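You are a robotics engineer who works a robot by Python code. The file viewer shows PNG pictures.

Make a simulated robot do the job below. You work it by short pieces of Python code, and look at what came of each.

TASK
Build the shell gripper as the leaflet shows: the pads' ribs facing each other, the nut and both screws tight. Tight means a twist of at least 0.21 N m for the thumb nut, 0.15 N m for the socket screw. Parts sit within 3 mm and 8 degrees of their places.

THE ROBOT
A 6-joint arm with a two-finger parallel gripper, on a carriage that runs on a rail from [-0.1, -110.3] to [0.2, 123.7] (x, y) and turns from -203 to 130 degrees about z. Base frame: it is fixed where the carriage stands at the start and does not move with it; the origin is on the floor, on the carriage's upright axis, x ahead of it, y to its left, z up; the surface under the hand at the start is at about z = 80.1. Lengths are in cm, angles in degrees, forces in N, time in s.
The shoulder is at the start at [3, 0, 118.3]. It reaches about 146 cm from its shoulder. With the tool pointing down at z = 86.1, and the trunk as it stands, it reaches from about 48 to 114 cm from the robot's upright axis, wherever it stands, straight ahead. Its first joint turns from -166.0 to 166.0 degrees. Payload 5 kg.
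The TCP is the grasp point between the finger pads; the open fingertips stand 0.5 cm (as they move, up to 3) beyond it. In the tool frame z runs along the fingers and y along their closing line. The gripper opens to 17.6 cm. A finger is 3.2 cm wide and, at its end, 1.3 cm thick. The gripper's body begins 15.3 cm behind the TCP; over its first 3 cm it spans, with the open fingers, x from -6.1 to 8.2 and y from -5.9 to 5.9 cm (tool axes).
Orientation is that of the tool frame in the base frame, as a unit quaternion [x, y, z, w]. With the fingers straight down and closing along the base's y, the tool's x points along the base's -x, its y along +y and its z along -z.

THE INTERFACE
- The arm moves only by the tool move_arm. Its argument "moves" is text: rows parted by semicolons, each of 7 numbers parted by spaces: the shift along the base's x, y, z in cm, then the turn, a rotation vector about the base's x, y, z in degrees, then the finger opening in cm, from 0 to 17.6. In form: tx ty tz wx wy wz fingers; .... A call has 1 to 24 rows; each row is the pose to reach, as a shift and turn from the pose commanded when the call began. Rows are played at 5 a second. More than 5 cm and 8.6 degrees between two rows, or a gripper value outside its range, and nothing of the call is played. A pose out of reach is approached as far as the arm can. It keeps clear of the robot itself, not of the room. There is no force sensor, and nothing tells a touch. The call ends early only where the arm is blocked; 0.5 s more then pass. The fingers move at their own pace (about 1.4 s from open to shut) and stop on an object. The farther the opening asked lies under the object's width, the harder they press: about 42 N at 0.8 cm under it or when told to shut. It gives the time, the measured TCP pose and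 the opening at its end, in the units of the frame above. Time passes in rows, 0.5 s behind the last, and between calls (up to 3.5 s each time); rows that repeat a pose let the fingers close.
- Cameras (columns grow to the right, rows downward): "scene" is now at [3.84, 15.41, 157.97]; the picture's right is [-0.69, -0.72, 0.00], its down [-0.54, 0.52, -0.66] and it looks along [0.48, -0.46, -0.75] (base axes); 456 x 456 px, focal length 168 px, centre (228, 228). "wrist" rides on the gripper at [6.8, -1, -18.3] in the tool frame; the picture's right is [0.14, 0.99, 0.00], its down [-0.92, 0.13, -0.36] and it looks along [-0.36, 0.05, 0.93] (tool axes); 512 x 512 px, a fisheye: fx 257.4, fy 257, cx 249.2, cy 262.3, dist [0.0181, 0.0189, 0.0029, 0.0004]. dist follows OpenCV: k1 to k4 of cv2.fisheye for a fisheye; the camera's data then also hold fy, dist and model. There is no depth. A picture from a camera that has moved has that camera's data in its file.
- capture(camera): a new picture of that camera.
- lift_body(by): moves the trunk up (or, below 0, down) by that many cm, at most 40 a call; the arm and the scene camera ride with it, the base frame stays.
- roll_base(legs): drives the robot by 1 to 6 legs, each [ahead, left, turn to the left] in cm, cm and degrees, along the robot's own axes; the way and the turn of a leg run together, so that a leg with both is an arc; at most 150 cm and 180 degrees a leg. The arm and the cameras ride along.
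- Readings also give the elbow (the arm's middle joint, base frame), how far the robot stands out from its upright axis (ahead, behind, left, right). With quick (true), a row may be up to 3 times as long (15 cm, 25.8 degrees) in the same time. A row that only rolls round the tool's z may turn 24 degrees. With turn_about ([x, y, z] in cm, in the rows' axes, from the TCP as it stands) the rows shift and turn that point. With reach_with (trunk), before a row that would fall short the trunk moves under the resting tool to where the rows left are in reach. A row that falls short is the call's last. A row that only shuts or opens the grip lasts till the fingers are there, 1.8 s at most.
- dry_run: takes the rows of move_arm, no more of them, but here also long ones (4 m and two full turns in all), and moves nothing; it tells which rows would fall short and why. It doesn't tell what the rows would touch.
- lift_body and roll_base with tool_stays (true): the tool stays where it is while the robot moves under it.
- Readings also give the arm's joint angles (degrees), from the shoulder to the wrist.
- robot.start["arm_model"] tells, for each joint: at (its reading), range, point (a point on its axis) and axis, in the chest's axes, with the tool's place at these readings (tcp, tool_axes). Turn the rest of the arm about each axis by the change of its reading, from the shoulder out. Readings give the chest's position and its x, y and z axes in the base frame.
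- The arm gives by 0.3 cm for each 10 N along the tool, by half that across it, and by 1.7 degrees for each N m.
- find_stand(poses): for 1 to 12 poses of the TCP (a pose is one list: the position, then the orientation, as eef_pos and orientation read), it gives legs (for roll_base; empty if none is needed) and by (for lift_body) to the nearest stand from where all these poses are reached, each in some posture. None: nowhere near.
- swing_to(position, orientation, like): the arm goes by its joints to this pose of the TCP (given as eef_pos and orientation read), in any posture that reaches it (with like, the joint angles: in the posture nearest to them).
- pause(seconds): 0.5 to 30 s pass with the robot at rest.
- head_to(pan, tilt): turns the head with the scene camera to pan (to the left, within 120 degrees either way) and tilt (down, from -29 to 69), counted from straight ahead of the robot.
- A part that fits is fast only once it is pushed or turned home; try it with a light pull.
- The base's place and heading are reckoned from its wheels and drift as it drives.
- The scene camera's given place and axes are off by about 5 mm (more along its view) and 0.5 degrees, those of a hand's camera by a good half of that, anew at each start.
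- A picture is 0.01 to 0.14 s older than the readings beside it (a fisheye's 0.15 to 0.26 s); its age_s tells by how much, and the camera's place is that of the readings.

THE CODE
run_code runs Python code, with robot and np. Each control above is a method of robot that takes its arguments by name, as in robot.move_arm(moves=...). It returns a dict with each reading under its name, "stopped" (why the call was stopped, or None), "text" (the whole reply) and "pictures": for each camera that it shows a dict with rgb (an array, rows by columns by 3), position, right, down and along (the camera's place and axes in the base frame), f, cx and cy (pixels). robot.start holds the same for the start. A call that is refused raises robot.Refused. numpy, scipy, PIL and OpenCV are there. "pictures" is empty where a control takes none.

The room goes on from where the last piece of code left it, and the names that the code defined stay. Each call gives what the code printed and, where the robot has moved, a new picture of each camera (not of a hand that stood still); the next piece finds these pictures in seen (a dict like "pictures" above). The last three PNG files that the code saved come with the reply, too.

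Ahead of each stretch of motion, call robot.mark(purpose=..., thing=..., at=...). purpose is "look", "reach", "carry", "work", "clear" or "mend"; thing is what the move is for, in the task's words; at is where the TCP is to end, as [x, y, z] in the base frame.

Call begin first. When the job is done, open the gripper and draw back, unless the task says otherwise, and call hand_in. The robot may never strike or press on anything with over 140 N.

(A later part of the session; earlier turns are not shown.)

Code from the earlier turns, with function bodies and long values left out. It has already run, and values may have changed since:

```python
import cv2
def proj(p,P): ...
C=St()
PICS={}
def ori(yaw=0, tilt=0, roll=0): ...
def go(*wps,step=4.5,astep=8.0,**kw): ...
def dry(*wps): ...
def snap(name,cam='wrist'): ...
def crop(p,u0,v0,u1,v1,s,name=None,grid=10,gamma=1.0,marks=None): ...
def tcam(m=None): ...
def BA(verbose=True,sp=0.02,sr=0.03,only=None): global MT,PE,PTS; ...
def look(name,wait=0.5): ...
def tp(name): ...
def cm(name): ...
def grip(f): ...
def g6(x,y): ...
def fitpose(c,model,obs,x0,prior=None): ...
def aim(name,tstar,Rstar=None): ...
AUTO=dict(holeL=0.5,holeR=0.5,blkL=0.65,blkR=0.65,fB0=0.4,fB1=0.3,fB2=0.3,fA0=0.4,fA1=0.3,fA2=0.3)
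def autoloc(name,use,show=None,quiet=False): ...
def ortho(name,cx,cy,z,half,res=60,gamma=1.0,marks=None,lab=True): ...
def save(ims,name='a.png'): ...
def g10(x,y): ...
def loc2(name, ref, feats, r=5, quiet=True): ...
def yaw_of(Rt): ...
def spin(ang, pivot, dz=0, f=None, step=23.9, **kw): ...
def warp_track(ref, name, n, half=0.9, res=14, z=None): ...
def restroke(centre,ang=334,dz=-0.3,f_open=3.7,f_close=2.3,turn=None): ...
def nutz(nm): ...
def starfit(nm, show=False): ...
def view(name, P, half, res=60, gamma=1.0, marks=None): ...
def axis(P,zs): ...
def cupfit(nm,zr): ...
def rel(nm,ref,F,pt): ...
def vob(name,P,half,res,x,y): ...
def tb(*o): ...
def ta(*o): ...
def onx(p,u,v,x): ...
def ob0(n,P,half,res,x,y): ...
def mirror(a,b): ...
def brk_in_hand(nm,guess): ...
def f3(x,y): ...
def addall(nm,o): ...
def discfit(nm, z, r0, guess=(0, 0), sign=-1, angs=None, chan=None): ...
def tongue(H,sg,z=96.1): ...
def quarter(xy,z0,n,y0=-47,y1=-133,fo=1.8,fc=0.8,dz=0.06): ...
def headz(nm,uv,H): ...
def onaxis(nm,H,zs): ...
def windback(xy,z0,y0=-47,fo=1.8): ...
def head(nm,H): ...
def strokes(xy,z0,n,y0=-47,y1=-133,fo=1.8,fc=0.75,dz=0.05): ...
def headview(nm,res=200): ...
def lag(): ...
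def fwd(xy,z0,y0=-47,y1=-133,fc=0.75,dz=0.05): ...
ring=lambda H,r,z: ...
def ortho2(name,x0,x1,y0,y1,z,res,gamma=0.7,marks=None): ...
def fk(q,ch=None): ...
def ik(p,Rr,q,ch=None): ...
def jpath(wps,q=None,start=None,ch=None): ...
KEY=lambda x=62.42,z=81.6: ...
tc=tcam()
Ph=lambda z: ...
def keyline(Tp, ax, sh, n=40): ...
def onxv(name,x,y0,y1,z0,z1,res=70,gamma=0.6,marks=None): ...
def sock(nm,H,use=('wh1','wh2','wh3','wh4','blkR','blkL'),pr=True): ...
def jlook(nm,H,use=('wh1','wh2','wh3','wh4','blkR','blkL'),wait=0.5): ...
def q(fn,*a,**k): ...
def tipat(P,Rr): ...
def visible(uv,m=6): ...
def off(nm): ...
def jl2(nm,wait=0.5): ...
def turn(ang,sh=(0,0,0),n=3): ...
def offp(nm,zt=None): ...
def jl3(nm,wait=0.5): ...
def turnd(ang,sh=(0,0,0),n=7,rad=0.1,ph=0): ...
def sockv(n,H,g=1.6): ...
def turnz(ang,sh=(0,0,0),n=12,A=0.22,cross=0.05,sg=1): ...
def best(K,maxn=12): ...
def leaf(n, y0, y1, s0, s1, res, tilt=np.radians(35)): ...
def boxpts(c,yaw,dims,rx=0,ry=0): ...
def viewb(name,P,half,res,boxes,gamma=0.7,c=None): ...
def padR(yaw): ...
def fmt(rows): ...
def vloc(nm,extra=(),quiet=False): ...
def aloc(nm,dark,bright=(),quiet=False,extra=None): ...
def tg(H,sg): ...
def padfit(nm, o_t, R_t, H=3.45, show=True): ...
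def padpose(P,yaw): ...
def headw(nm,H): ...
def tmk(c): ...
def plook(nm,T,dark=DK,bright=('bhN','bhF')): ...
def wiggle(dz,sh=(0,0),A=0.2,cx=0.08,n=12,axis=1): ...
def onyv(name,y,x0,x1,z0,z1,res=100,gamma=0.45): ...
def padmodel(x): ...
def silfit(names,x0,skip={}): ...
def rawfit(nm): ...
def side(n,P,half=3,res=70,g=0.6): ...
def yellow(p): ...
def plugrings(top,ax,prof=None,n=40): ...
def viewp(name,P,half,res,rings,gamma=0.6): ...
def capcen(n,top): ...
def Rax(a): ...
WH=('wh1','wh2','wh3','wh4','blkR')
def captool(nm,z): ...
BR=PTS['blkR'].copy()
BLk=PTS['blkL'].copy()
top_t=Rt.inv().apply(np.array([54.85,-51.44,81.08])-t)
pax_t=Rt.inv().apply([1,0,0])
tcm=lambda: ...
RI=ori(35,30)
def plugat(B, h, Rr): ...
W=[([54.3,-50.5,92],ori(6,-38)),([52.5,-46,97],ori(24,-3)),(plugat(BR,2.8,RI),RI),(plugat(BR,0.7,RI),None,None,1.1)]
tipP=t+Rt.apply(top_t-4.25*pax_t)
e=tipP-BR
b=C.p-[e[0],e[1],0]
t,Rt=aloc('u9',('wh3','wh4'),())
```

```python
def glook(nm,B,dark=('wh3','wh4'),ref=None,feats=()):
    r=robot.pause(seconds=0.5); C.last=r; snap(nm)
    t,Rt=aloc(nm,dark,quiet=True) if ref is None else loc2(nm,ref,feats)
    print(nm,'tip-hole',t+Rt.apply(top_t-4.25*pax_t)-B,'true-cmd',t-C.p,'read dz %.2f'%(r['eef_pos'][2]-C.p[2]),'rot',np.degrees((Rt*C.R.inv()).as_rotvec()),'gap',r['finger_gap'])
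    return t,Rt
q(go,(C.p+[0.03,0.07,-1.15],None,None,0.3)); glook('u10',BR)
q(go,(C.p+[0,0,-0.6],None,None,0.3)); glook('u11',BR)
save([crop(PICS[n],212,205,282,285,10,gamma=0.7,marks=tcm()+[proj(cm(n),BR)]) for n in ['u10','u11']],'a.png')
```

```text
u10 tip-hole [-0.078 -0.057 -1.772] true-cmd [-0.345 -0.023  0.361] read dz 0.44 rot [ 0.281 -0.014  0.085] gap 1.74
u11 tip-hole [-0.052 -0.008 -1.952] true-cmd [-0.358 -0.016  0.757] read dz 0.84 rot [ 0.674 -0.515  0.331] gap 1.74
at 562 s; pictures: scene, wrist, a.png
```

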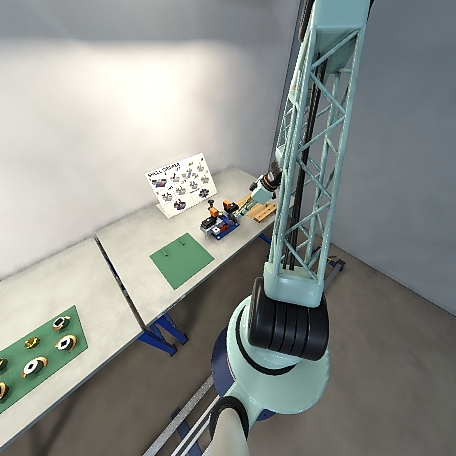

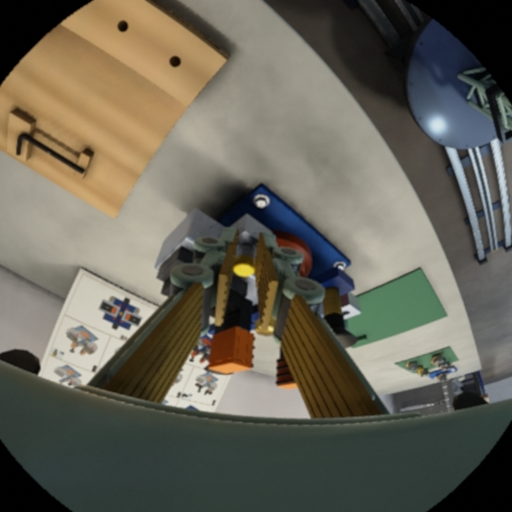

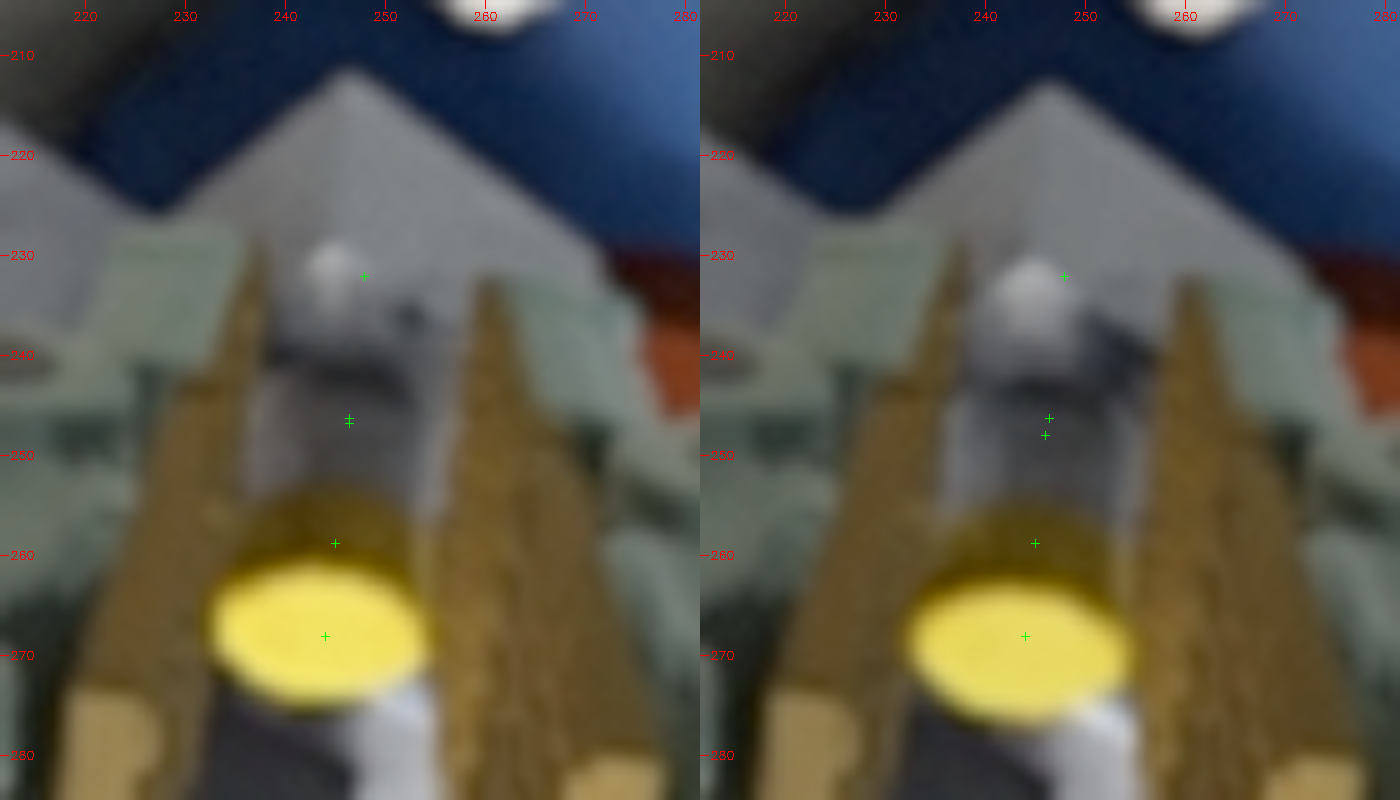

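```python
def capuv(n):
    p=PICS[n]; g=p['rgb'].astype(float); y=g[...,0]+g[...,1]; vv,uu=np.mgrid[0:512,0:512]; m=(abs(uu-244)<13)&(abs(vv-269)<11)&(yellow(p)>0.55)
    mx=np.percentile(y[m],85); w=np.clip((y/mx-0.55)/0.2,0,1)*m; return np.array([(w*uu).sum(),(w*vv).sum()])/w.sum()
for n in ['u8','u9','u10','u11']: print(n,capuv(n))
q(go,(C.p+[-0.05,0,1.0],None,None,0.4)); glook('u12',BR); print(capuv('u12'))
fr=np.array([0.866,0,-0.5])
print([np.round(proj(tc,top_t-L_*pax_t+0.86*fr),1) for L_ in (2.2,2.3,2.4,2.5)])
save([crop(PICS[n],222,220,272,285,11,gamma=0.6) for n in ['u8','u9','u12']],'a.png')
```

```text
u8 [243.311 267.62 ]
u9 [243.622 267.773]
u10 [243.547 267.98 ]
u11 [243.449 269.79 ]
u12 tip-hole [-0.134 -0.035 -1.955] true-cmd [-0.298  0.034 -0.196] read dz -0.11 rot [-0.136  0.564  0.178] gap 1.74
[243.545 269.606]
[array([247.3, 241.8]), array([247.4, 240.9]), array([247.5, 240.1]), array([247.6, 239.3])]
at 563 s; pictures: scene, wrist, a.png
```

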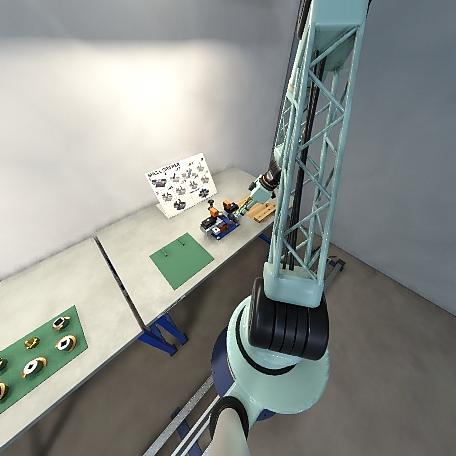

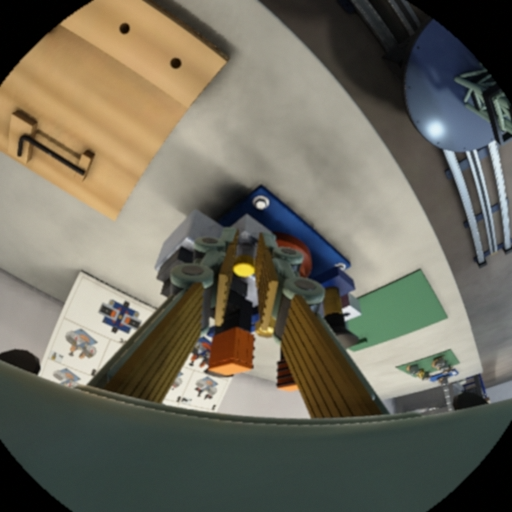

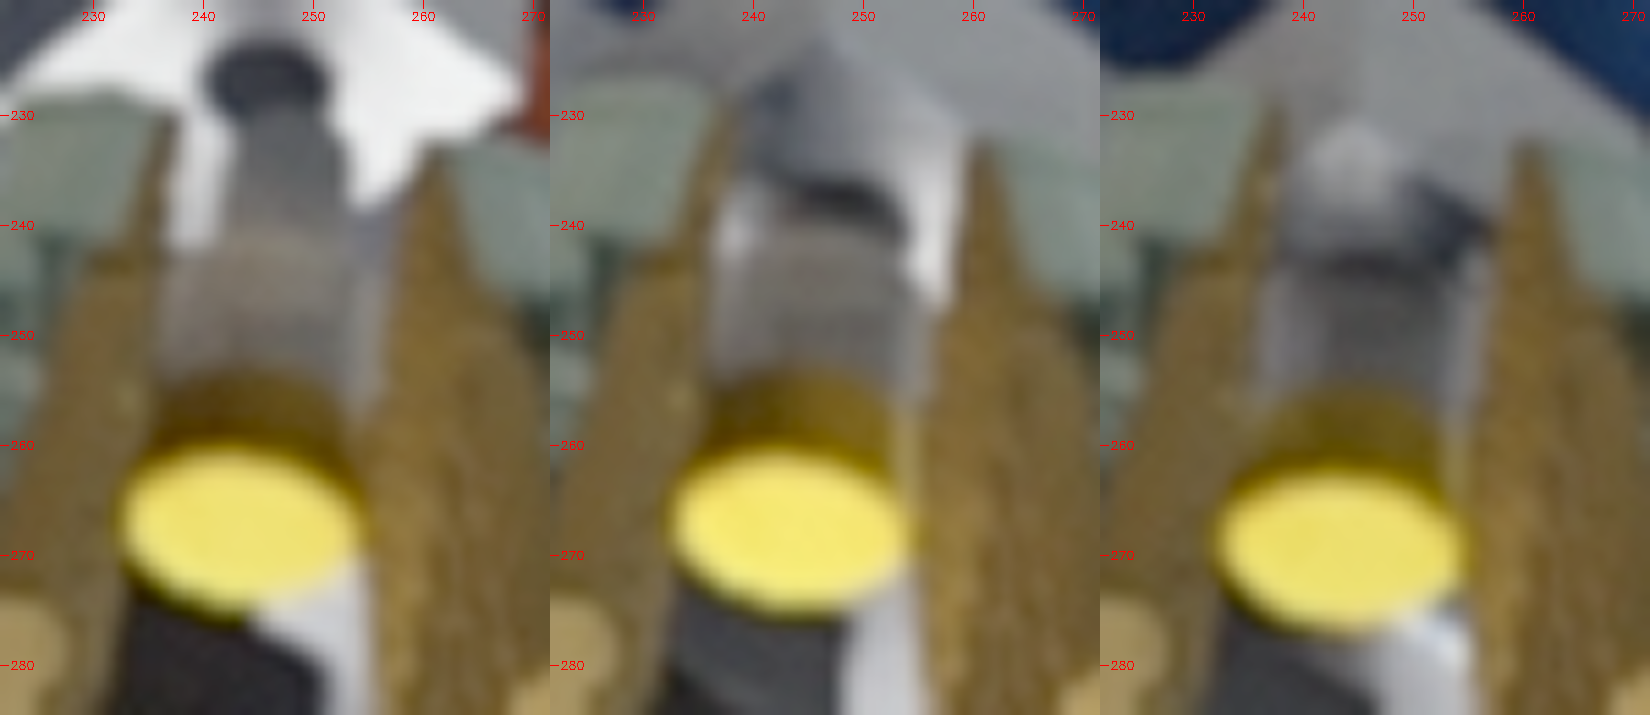

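```python
zi=C.R.apply([0,0,1]); b=C.p+[-0.1,0,-0.35]
robot.mark(purpose='clear',thing='plug',at=(b-3.5*zi).tolist())
go((b,),(None,None,2.2),(None,None,2.8),(b-3.5*zi,None,3.0,1.8))
look('u13'); t,Rt=aloc('u13',('wh3','wh4','wh2'))
tB=np.array([50.70,-65.75,84.25]); GB=tB+[0,0,1.15]
robot.mark(purpose='reach',thing='plug',at=GB.tolist())
W=[([50,-53,96],ori(18,14),3.0),([50.7,-64.5,92],ori(2,1)),(GB+[0,0,3.0],ori(0),3.0)]
jpath(W); go(*W)
look('v0'); t,Rt=aloc('v0',WH); print('true-cmd',t-C.p)
PROF=[(0,0.86),(-0.95,0.86),(-2.38,0.88),(-2.38,0.58),(-3.7,0.58),(-4.15,0.35)]
save([viewp('u13',BR+[0,0,1],2.6,140,plugrings(BR+[0,0,2.38],[0,0,1],PROF[:3])),viewp('v0',tB-[0,0,1.9],2.6,140,plugrings(tB,[0,0,1]))],'a.png')
```

```text
t 565.2 pos [50.39, -41.2, 93.82] err [ 0.014 -0.066 -0.044] rot err [ 0.1   -0.11  -0.152] gap 3.0 J [56.5, 38.1, 0.0, 126.0, 63.8, 33.9, -150.8] stopped None
u13 tool [ 50.264 -41.15   93.73 ] -cmd [-0.112 -0.016 -0.134] read-tool [ 0.126 -0.04   0.09 ] rot [ 0.068 -0.038 -0.262] gap 3.0 J [56.4, 38.1, 0.0, 126.0, 63.7, 34.0, -150.7]
u13 e [-0.072  0.041  0.205 -0.009  0.004 -0.018] tool [ 50.192 -41.11   93.935] res {'wh3': [0.2, 0.4], 'wh4': [-0.0, 0.1], 'wh2': [-0.2, -0.5]}
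[  55   37  116   31   27 -100] travel [ 2  2 10 33  7 50] minJ5 27  
[ 54  45 100   1  35 -57] travel [ 1  8 16 30  8 43] minJ5 27  
[ 54  48  98   0  34 -54] travel [0 3 2 1 1 3] minJ5 34  
t 567.7 pos [50.71, -65.65, 88.42] err [0.01 0.1  0.02] rot err [ 0.115 -0.229 -0.   ] gap 3.0 J [54.1, 48.0, 0.0, 98.4, 0.3, 33.6, -54.3] stopped None
v0 tool [ 50.702 -65.507  88.422] -cmd [0.002 0.243 0.022] read-tool [ 0.008 -0.143 -0.002] rot [-0.171 -0.126 -0.105] gap 3.0 J [54.1, 48.0, 0.0, 98.5, 0.1, 33.3, -54.1]
v0 e [-0.058  0.021 -0.042  0.001  0.028 -0.09 ] tool [ 50.643 -65.485  88.38 ] res {'wh1': [-0.0, 0.2], 'wh2': [0.1, -0.1], 'wh3': [0.2, -0.4], 'wh4': [0.2, -0.4], 'blkR': [-1.4, 2.2]}
true-cmd [-0.057  0.265 -0.02 ]
at 568 s; pictures: scene, wrist, a.png
```

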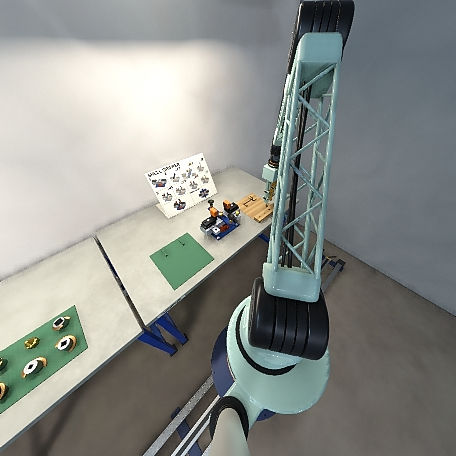

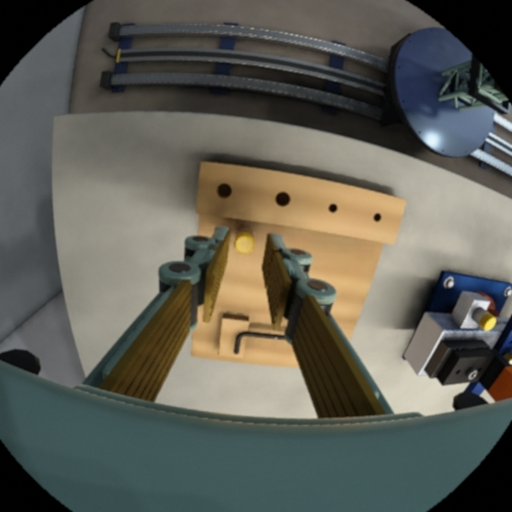

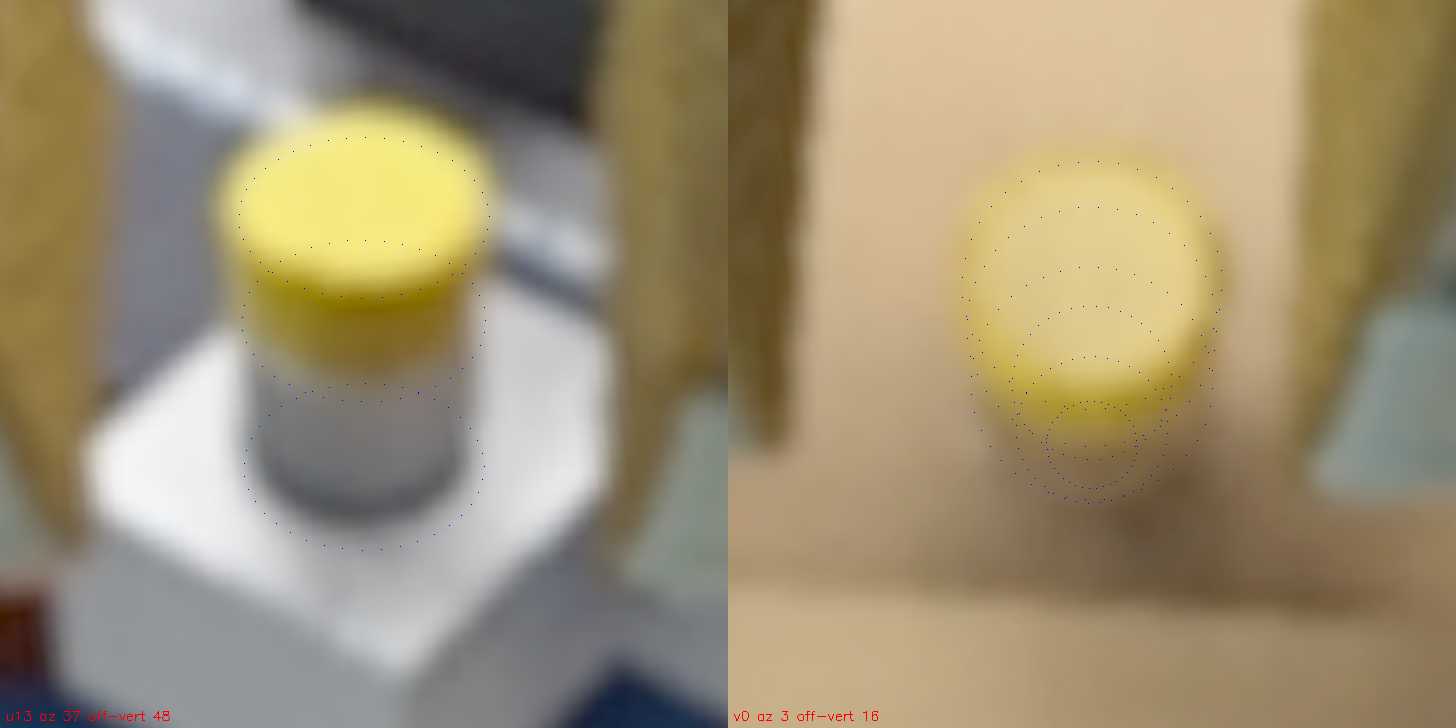

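```python
W4=('wh1','wh2','wh3','wh4')
t,Rt=aloc('v0',W4); e=t-C.p
c=tcam(); h=Rt.inv().apply(tB-t); c['rgb']=PICS['v0']['rgb']
d=discfit('v0',h[2],0.86,guess=h[:2],sign=-1,chan=lambda im:im[...,1]-im[...,2],angs=np.arange(70,291,8)); tB=t+Rt.apply([d[0],d[1],h[2]]); print('cap',tB,d[2],'true-cmd',e)
GB=tB+[0,0,1.15]
go((GB-0.75*e,None,2.6,1.1)); look('v1'); t,Rt=aloc('v1',W4); print('true-goal',t-GB,'cap in tool',captool('v1',(t-tB)[2]))
save([viewp('v1',tB-[0,0,1.9],2.6,140,plugrings(tB,[0,0,1])),viewp('v0',BR+[0,0,1],2.6,140,plugrings(BR+[0,0,2.38],[0,0,1],PROF[:3]))],'a.png')
```

```text
v0 e [-0.073  0.032 -0.015 -0.003  0.001  0.025] tool [ 50.629 -65.475  88.407] res {'wh1': [-0.0, 0.3], 'wh2': [0.0, 0.0], 'wh3': [0.1, -0.2], 'wh4': [-0.0, -0.1]}
cap [ 50.776 -65.702  84.25 ] 0.9026516373689993 true-cmd [-0.071  0.275  0.007]
t 569.3 pos [50.69, -65.82, 85.42] err [-0.14   0.088  0.025] rot err [-0.    -0.    -0.115] gap 2.64 J [54.1, 50.3, 0.0, 98.0, 0.1, 31.7, -54.1] stopped None
v1 tool [ 50.66  -65.88   85.285] -cmd [-0.169  0.029 -0.11 ] read-tool [0.04  0.06  0.145] rot [-0.015  0.037 -0.126] gap 2.64 J [54.1, 50.2, 0.0, 98.1, 0.1, 31.6, -54.1]
v1 e [ 0.082  0.121  0.096 -0.005  0.     0.036] tool [ 50.742 -65.759  85.382] res {'wh1': [-0.2, 0.3], 'wh2': [0.1, 0.1], 'wh3': [0.1, -0.1], 'wh4': [-0.0, -0.2]}
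true-goal [-0.034 -0.056 -0.018] cap in tool [-0.05   0.015  0.885]
at 570 s; pictures: scene, wrist, a.png
```

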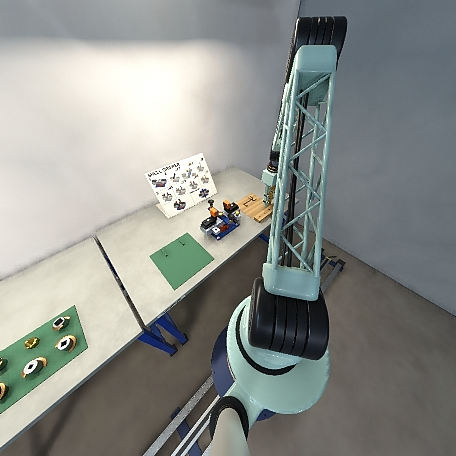

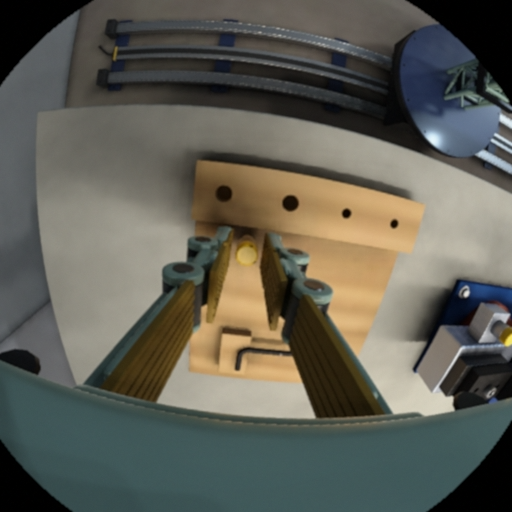

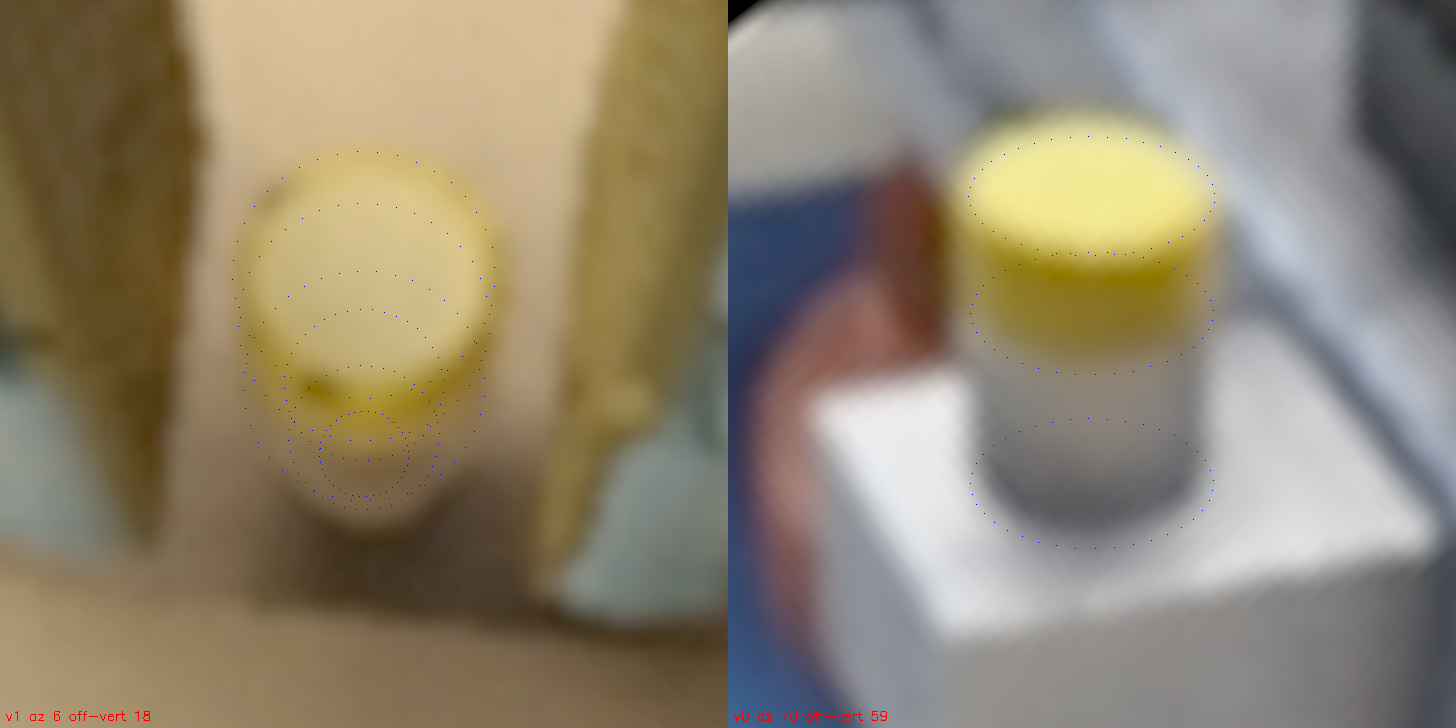

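```python
grip(0.8); look('v2'); t,Rt=aloc('v2',W4); print('cap in tool',captool('v2',(t-tB)[2]))
save([viewp(n,tB-[0,0,1.9],2.6,140,plugrings(tB,[0,0,1])) for n in ['v1','v2']],'a.png')
```

```text
t 570.5 pos [50.69, -65.83, 85.42] err [-0.14   0.078  0.025] rot err [-0.    -0.115 -0.115] gap 1.8 J [54.1, 50.2, 0.0, 98.1, 0.1, 31.6, -54.1] stopped None
v2 tool [ 50.659 -65.882  85.285] -cmd [-0.171  0.027 -0.11 ] read-tool [0.031 0.062 0.135] rot [-0.021  0.042 -0.127] gap 1.8 J [54.1, 50.2, 0.0, 98.1, 0.1, 31.6, -54.1]
v2 e [ 0.082  0.124  0.094 -0.005  0.     0.041] tool [ 50.741 -65.758  85.378] res {'wh1': [-0.2, 0.5], 'wh2': [0.1, 0.0], 'wh3': [0.1, -0.2], 'wh4': [-0.0, -0.2]}
cap in tool [-0.008  0.014  0.93 ]
at 571 s; pictures: scene, wrist, a.png
```

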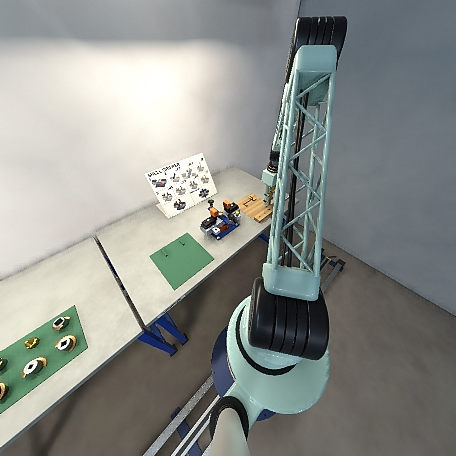

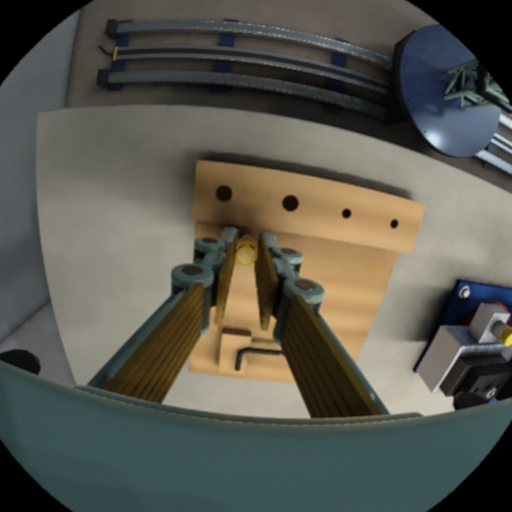

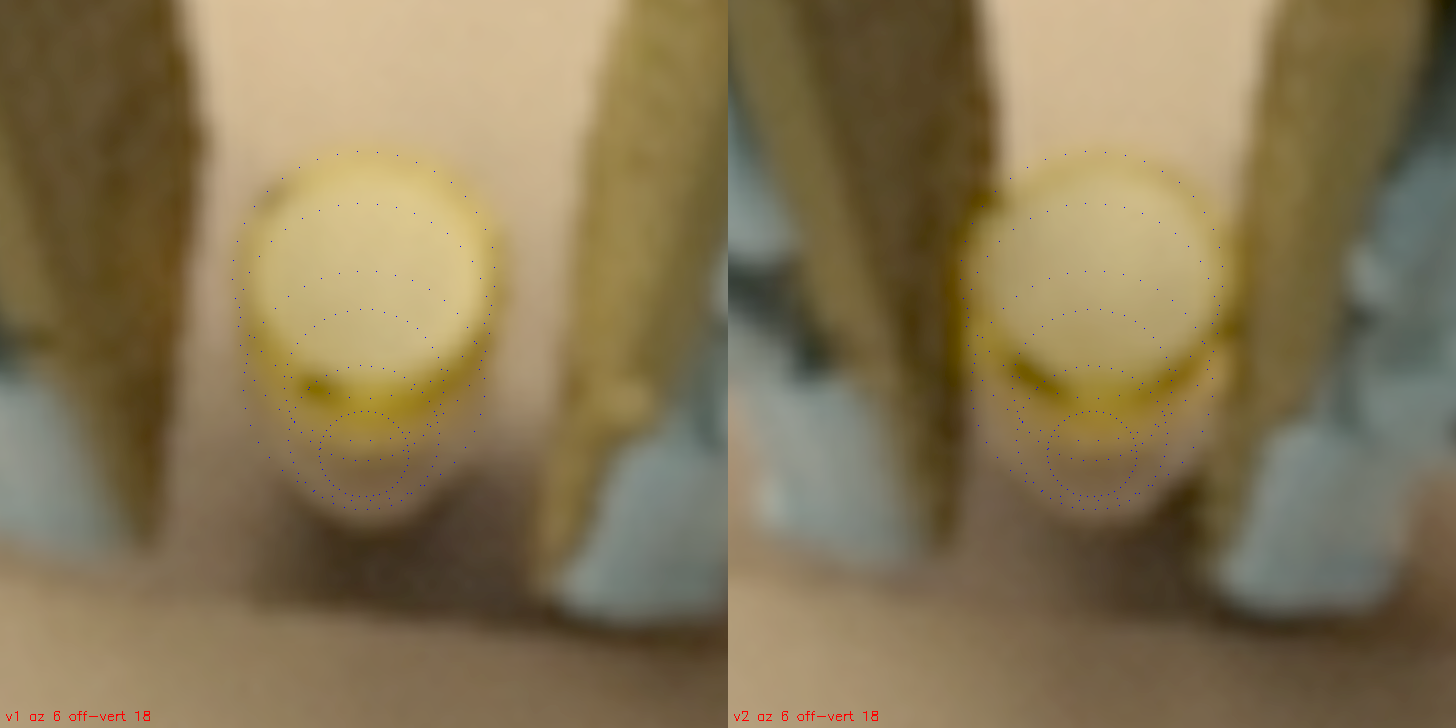

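```python
top_t=np.array([-0.03,0.015,1.13]); pax_t=np.array([0,0,-1.])
print(C.p,C.R.as_quat(),C.f)
print({k:np.round(v,2).tolist() for k,v in PTS.items()})
```

```text
[ 50.83  -65.908  85.395] [ 0.  1.  0. -0.] 0.8
{'holeR': [58.93, -39.54, 89.94], 'holeL': [58.95, -21.14, 89.93], 'blkR': [53.43, -38.84, 87.84], 'blkL': [53.43, -21.86, 87.87], 'bar0': [72.9, -22.49, 81.6], 'bar1': [71.21, -24.39, 81.55], 'bar2': [74.65, -20.57, 81.47], 'post1': [67.41, -28.79, 84.66], 'post2': [78.67, -16.28, 84.11], 'pinN': [56.35, -30.34, 89.24], 'pinF': [61.49, -30.36, 89.12], 'tip2': [78.74, -16.28, 85.14], 'cupA': [57.56, -52.38, 81.84], 'leafR': [86.78, -51.51, 80.34], 'barc3': [78.65, -13.83, 81.42], 'barc1': [67.08, -31.3, 81.7], 'leafnut': [88.98, -40.62, 84.34], 'tip1': [67.49, -28.81, 85.68], 'barc2': [64.71, -29.18, 81.79], 'barc4': [81.05, -15.79, 81.0], 'boltR': [65.12, -38.07, 81.11], 'boltL': [65.12, -22.63, 81.06], 'plateR': [66.35, -39.42, 80.46], 'plateL': [66.38, -21.33, 80.39], 'board': [68.87, -49.93, 79.83], 'matc': [69.42, -11.85, 80.12], 'matd': [69.4, 13.12, 80.16], 'pinLi': [58.93, -23.15, 90.79], 'pinLo': [58.94, -19.15, 90.78], 'pinRi': [58.93, -37.55, 90.77], 'pinRo': [58.92, -41.54, 90.79], 'stud': [58.9, -30.36, 90.82], 'fA1': [53.84, -3.26, 81.66], 'fA0': [54.99, -1.64, 81.66], 'fA2': [56.14, -0.0, 81.66], 'fB2': [46.33, -24.79, 81.26], 'fB0': [46.06, -22.81, 81.24], 'fB1': [45.8, -20.82, 81.26], 'studB': [58.85, -30.37, 88.3], 'cupB': [41.93, -45.93, 81.67], 'wh4': [46.42, -52.79, 82.31], 'wh3': [46.42, -57.77, 82.33], 'wh2': [46.43, -62.75, 82.33], 'wh1': [46.43, -68.21, 82.34], 'plugA': [49.83, -51.39, 84.48], 'plugB': [50.75, -65.7, 84.02], 'scrA': [41.39, -62.41, 82.63], 'scrAb': [41.38, -62.43, 79.88], 'nut': [44.67, -39.41, 81.52], 'keyS': [65.63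, -64.6, 81.79], 'keyL': [62.48, -55.61, 81.51], 'boardb': [68.94, -70.9, 80.0], 'blockc': [43.91, -49.83, 82.27], 'P2': [67.43, -30.42, 92.26], 'T2': [67.44, -30.42, 93.34], 'P1': [50.51, -30.39, 92.37], 'T1': [50.53, -30.38, 93.4], 'scrB': [48.52, -80.71, 82.64], 'keyD': [62.41, -60.32, 81.85], 'bhN': [56.36, -30.37, 89.39], 'bhF': [61.57, -30.36, 89.37], 'leafL': [87.5, -9.4, 80.35], 'p1a': [43.03, -14.8, 83.31], 'p2a': [52.41, -17.02, 83.25], 'slLa': [56.75, -17.09, 89.72], 'slLb': [61.08, -17.12, 89.9], 'p1b': [45.3, -15.2, 83.36], 'p1d': [43.68, -11.12, 84.0], 'p2d': [56.18, -15.84, 82.94], 'p2b': [53.21, -19.29, 83.27], 'p1c': [45.93, -11.41, 83.41], 'headL': [58.93, -21.15, 92.15], 'plugAc': [49.78, -51.5, 84.05], 'plugBc': [50.7, -65.75, 83.83]}
at 571 s; pictures: none, as the robot has not moved
```

```python
print(AUTO)
print(BLk,BR)
Rr=ori(0)
P1=np.array([50.9,-64.5,94.]); P2=np.array([52.,-55,103.]); P3=np.array([53.4,-26,103.]); P4=plugat(BLk,3.0,Rr); P5=plugat(BLk,0.7,Rr)
print(P4,P5)
jpath([(P1,Rr,0.8),(P2,Rr,0.8),(P3,Rr,0.8),(P4,Rr,0.8),(P5,Rr,0.8),(plugat(BLk,-2.6,Rr),Rr,0.8)])
a=robot.capture(camera='scene')['pictures']['scene']['rgb']; b=robot.capture(camera='wrist')['pictures']['wrist']['rgb']
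from PIL import Image
Image.fromarray(a).resize((912,912),Image.LANCZOS).save('s.png'); Image.fromarray(b).resize((1024,1024),Image.LANCZOS).save('w.png')
```

```text
{'holeL': 0.5, 'holeR': 0.5, 'blkL': 0.65, 'blkR': 0.65, 'fB0': 0.4, 'fB1': 0.3, 'fB2': 0.3, 'fA0': 0.4, 'fA1': 0.3, 'fA2': 0.3, 'wh4': 0.36, 'wh3': 0.36, 'wh2': 0.55, 'wh1': 0.55, 'cupA': 0.3, 'cupB': 0.35, 'boltL': 0.8, 'boltR': 0.8, 'pinRi': 0.2, 'pinRo': 0.2, 'pinLi': 0.2, 'pinLo': 0.2}
[ 53.433 -21.857  87.874] [ 53.432 -38.836  87.836]
[ 53.403 -21.872  96.254] [ 53.403 -21.872  93.954]
[ 53  44  99   0  37 -53] travel [1 6 1 0 6 1] minJ5 32  
[ 48  34 106   0  40 -48] travel [ 5 10  7  0  2  5] minJ5 37  
[ 27  24 128   0  28 -27] travel [21 10 22  0 12 21] minJ5 28  
[ 23  29 132   0  18 -23] travel [4 5 4 0 9 4] minJ5 18  
[ 23  32 133   0  16 -23] travel [0 2 1 0 3 0] minJ5 16  
[ 23  35 133   0  12 -23] travel [0 3 1 0 4 0] minJ5 12
at 571 s; pictures: s.png, w.png
```

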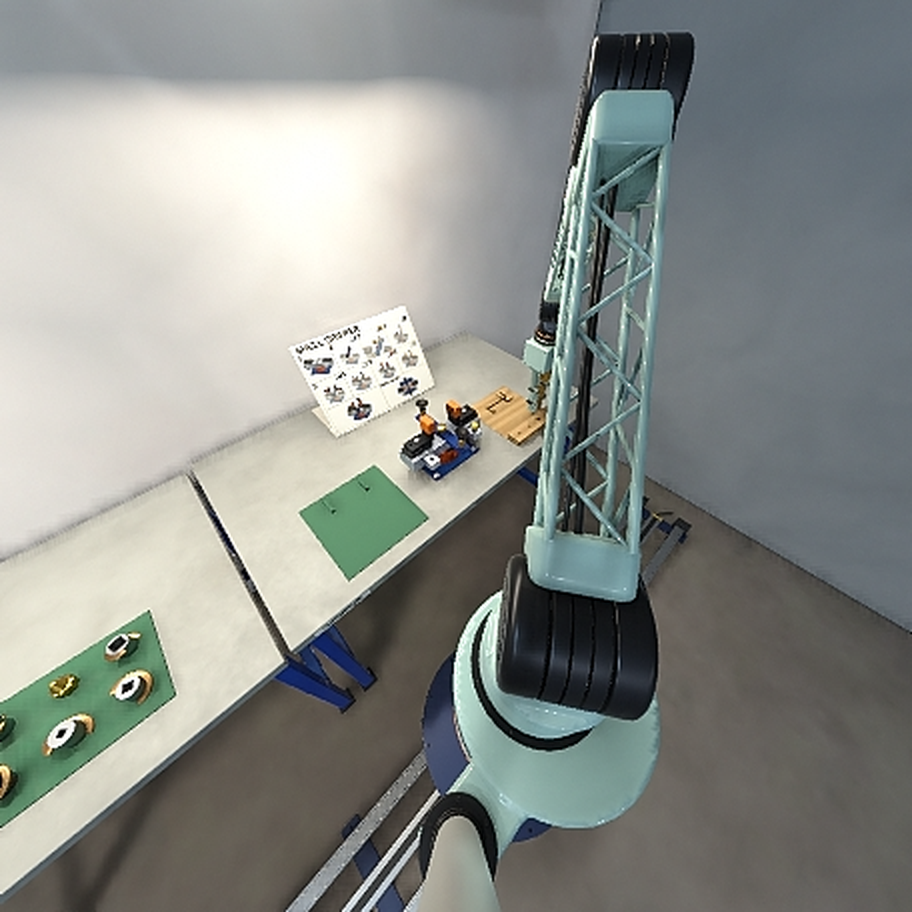

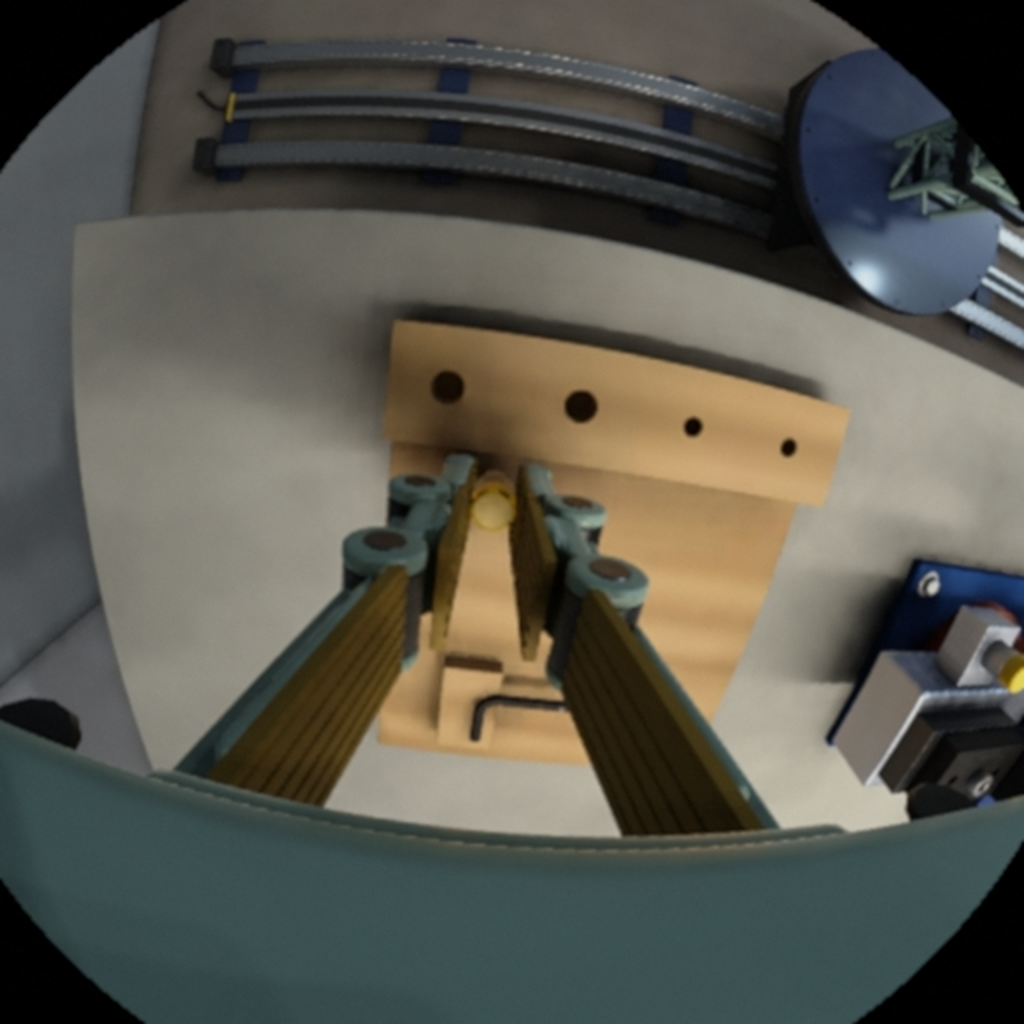

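```python
Rr=ori(0)
H=plugat(BLk,5.0,Rr)
robot.mark(purpose='carry',thing='second yellow-capped plug',at=plugat(BLk,-1.8,Rr).tolist())
go((C.p+[0.03,0,1.5],Rr,0.8,1.5),(C.p+[0.15,0.3,4.5],Rr,0.8,3.2),([51.3,-63.5,94.],Rr,0.8),([51.8,-59.5,98.5],Rr,0.8),([52.4,-53.5,101.3],Rr,0.8),([53.0,-46,102.4],Rr,0.8),([53.4,-28.5,102.4],Rr,0.8),([53.4,-24.5,101.6],Rr,0.8),([53.4,-22.5,100.0],Rr,0.8),(H,Rr,0.8))
look('w1')
print(captool('w1',1.13))
save([crop(PICS['w1'],130,150,370,390,4,gamma=0.7)],'a.png')
```

```text
t 575.1 pos [53.11, -21.84, 98.46] err [-0.293  0.032  0.206] rot err [ 0.    -0.115 -0.115] gap 1.8 J [23.5, 27.3, 0.0, 131.8, 0.0, 20.9, -23.4] stopped None
w1 tool [ 53.196 -21.856  98.385] -cmd [-0.208  0.016  0.131] read-tool [-0.066  0.016  0.055] rot [-0.013 -0.044 -0.102] gap 1.8 J [23.6, 27.2, 0.0, 131.8, 0.0, 20.9, -23.5]
[-0.09  -0.033  0.897]
at 576 s; pictures: scene, wrist, a.png
```

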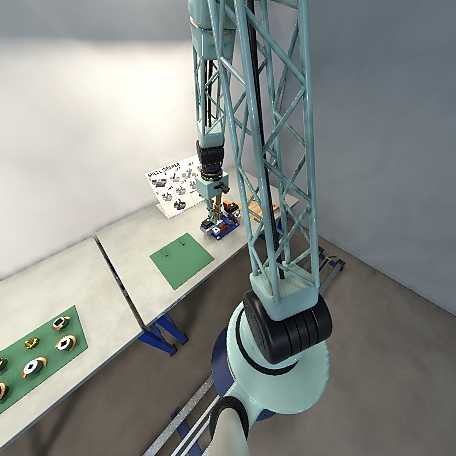

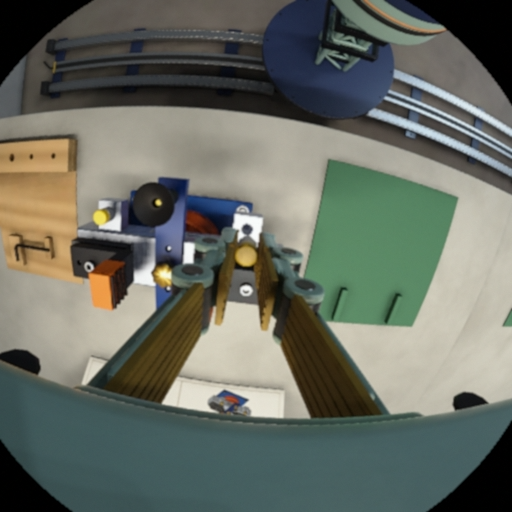

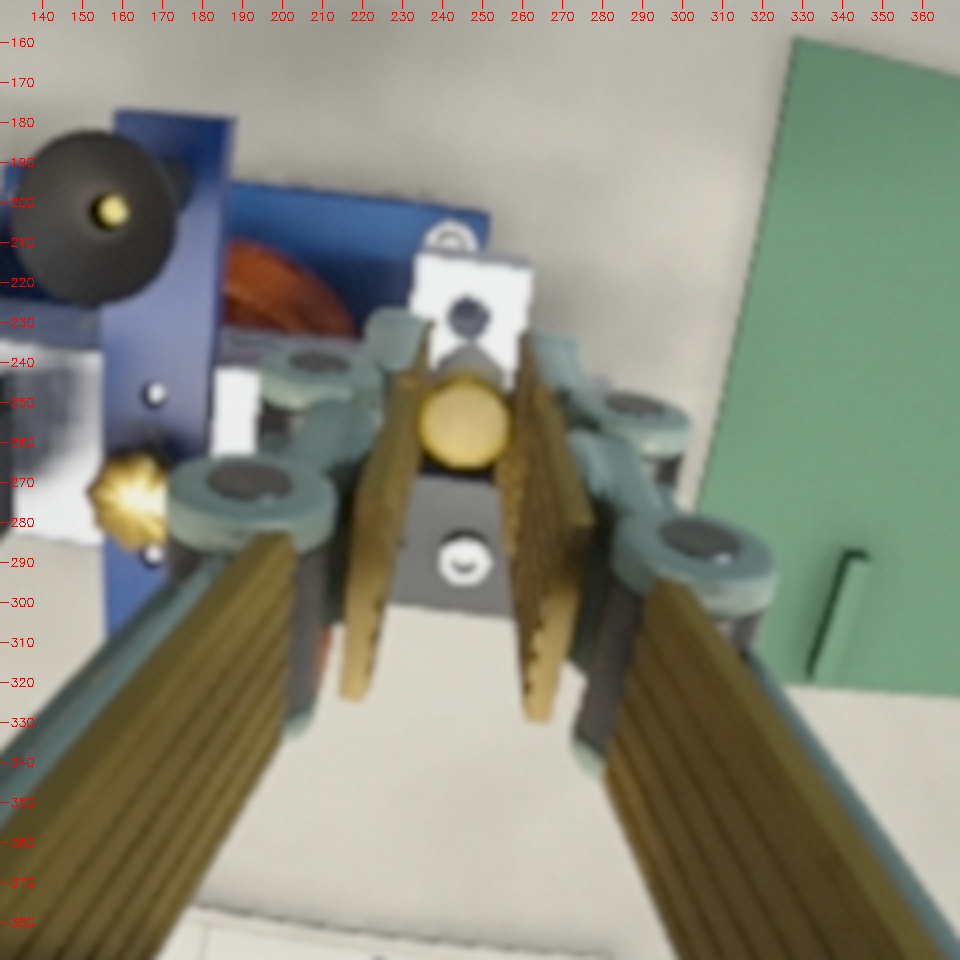

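```python
t,Rt=aloc('w1',('blkL','wh3','wh4','wh2'),('bhN',))
print('tip-hole',t+Rt.apply(top_t-4.25*pax_t)-BLk,'true-cmd',t-C.p)
for n in ('w1','v2'):
    print(n,captool(n,1.13))
top=t+Rt.apply(top_t)
a=np.linspace(0,2*np.pi,40,endpoint=False)
hole=[BLk+0.6*np.c_[np.cos(a),np.sin(a),0*a]]
save([viewp('w1',top-[0,0,3],3.5,100,plugrings(top,[0,0,1.])+hole),viewp('w1',top-[0,0,3],3.5,100,[],gamma=1.0)],'a.png'); print(PROF)
```

```text
w1 e [-0.059  0.021 -0.024  0.009  0.003 -0.016] tool [ 53.137 -21.836  98.361] res {'wh3': [-0.0, -0.0], 'wh4': [0.1, -0.1], 'bhN': [-0.1, 0.1]}
tip-hole [-0.263  0.036  5.107] true-cmd [-0.267  0.037  0.107]
w1 [-0.09  -0.033  0.897]
v2 [-0.002  0.013  0.932]
[(0, 0.86), (-0.95, 0.86), (-2.38, 0.88), (-2.38, 0.58), (-3.7, 0.58), (-4.15, 0.35)]
at 576 s; pictures: a.png
```

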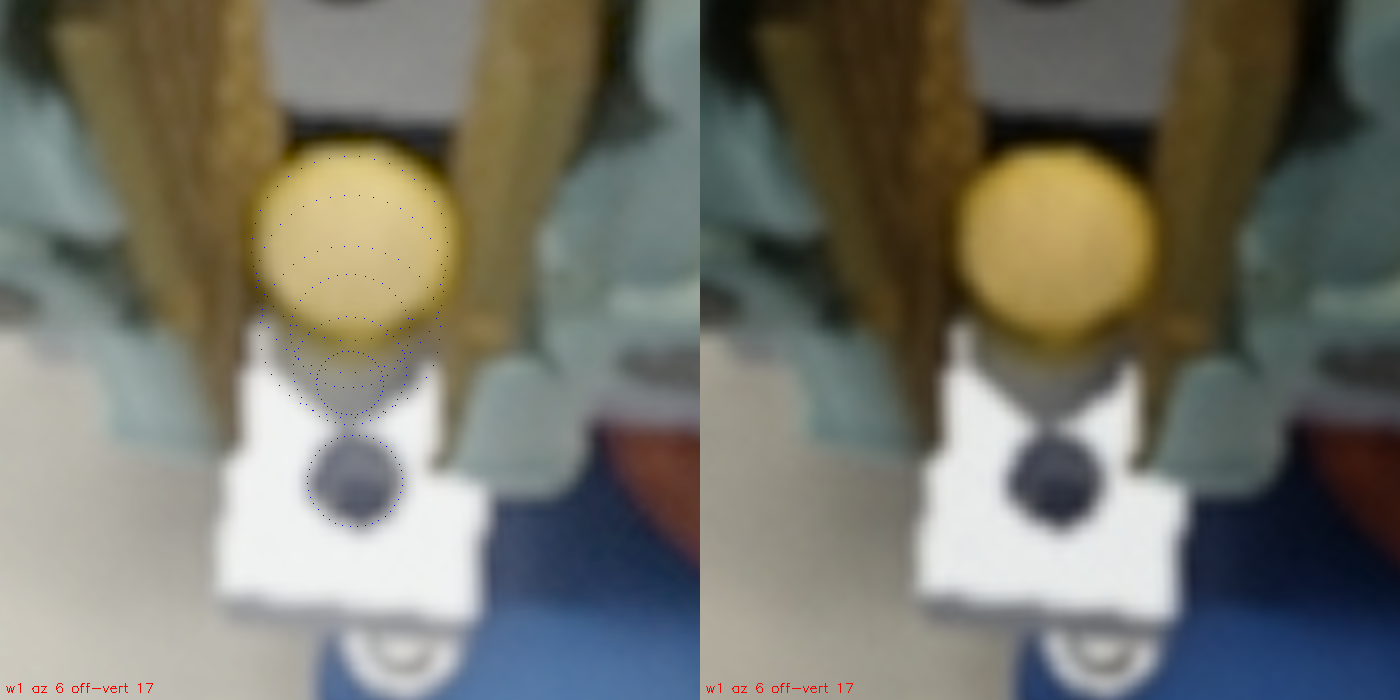

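```python
top_t=np.array([-0.05,0.0,1.13])
P=plugat(BLk,0.6,Rr)+[0.17,-0.02,-0.05]
go((P+[0,0,1.5],Rr,0.8,3.0),(P,Rr,0.8,1.5))
r=robot.pause(seconds=0.5); C.last=r; snap('w2')
t,Rt=aloc('w2',('wh3','wh4'),('bhN',))
print('tip-hole',t+Rt.apply(top_t-4.25*pax_t)-BLk,'true-cmd',t-C.p,'read-cmd',np.array(r['eef_pos'])-C.p)
top=t+Rt.apply(top_t)
save([viewp('w2',top-[0,0,3],3.5,100,plugrings(top,[0,0,1.])+hole),crop(PICS['w2'],100,150,300,350,3.5,gamma=0.8)],'a.png')
```

```text
t 576.4 pos [53.24, -21.92, 93.79] err [-0.313 -0.043 -0.014] rot err [ 0.    -0.115 -0.115] gap 1.8 J [23.5, 31.6, 0.0, 132.9, 0.0, 15.4, -23.5] stopped None
w2 e [-0.014 -0.038  0.09  -0.     0.003 -0.015] tool [ 53.265 -21.853  93.886] res {'wh4': [0.0, -0.1], 'bhN': [-0.1, 0.2]}
tip-hole [-0.113  0.001  0.632] true-cmd [-0.288  0.025  0.082] read-cmd [-0.283 -0.043 -0.014]
at 577 s; pictures: scene, wrist, a.png
```

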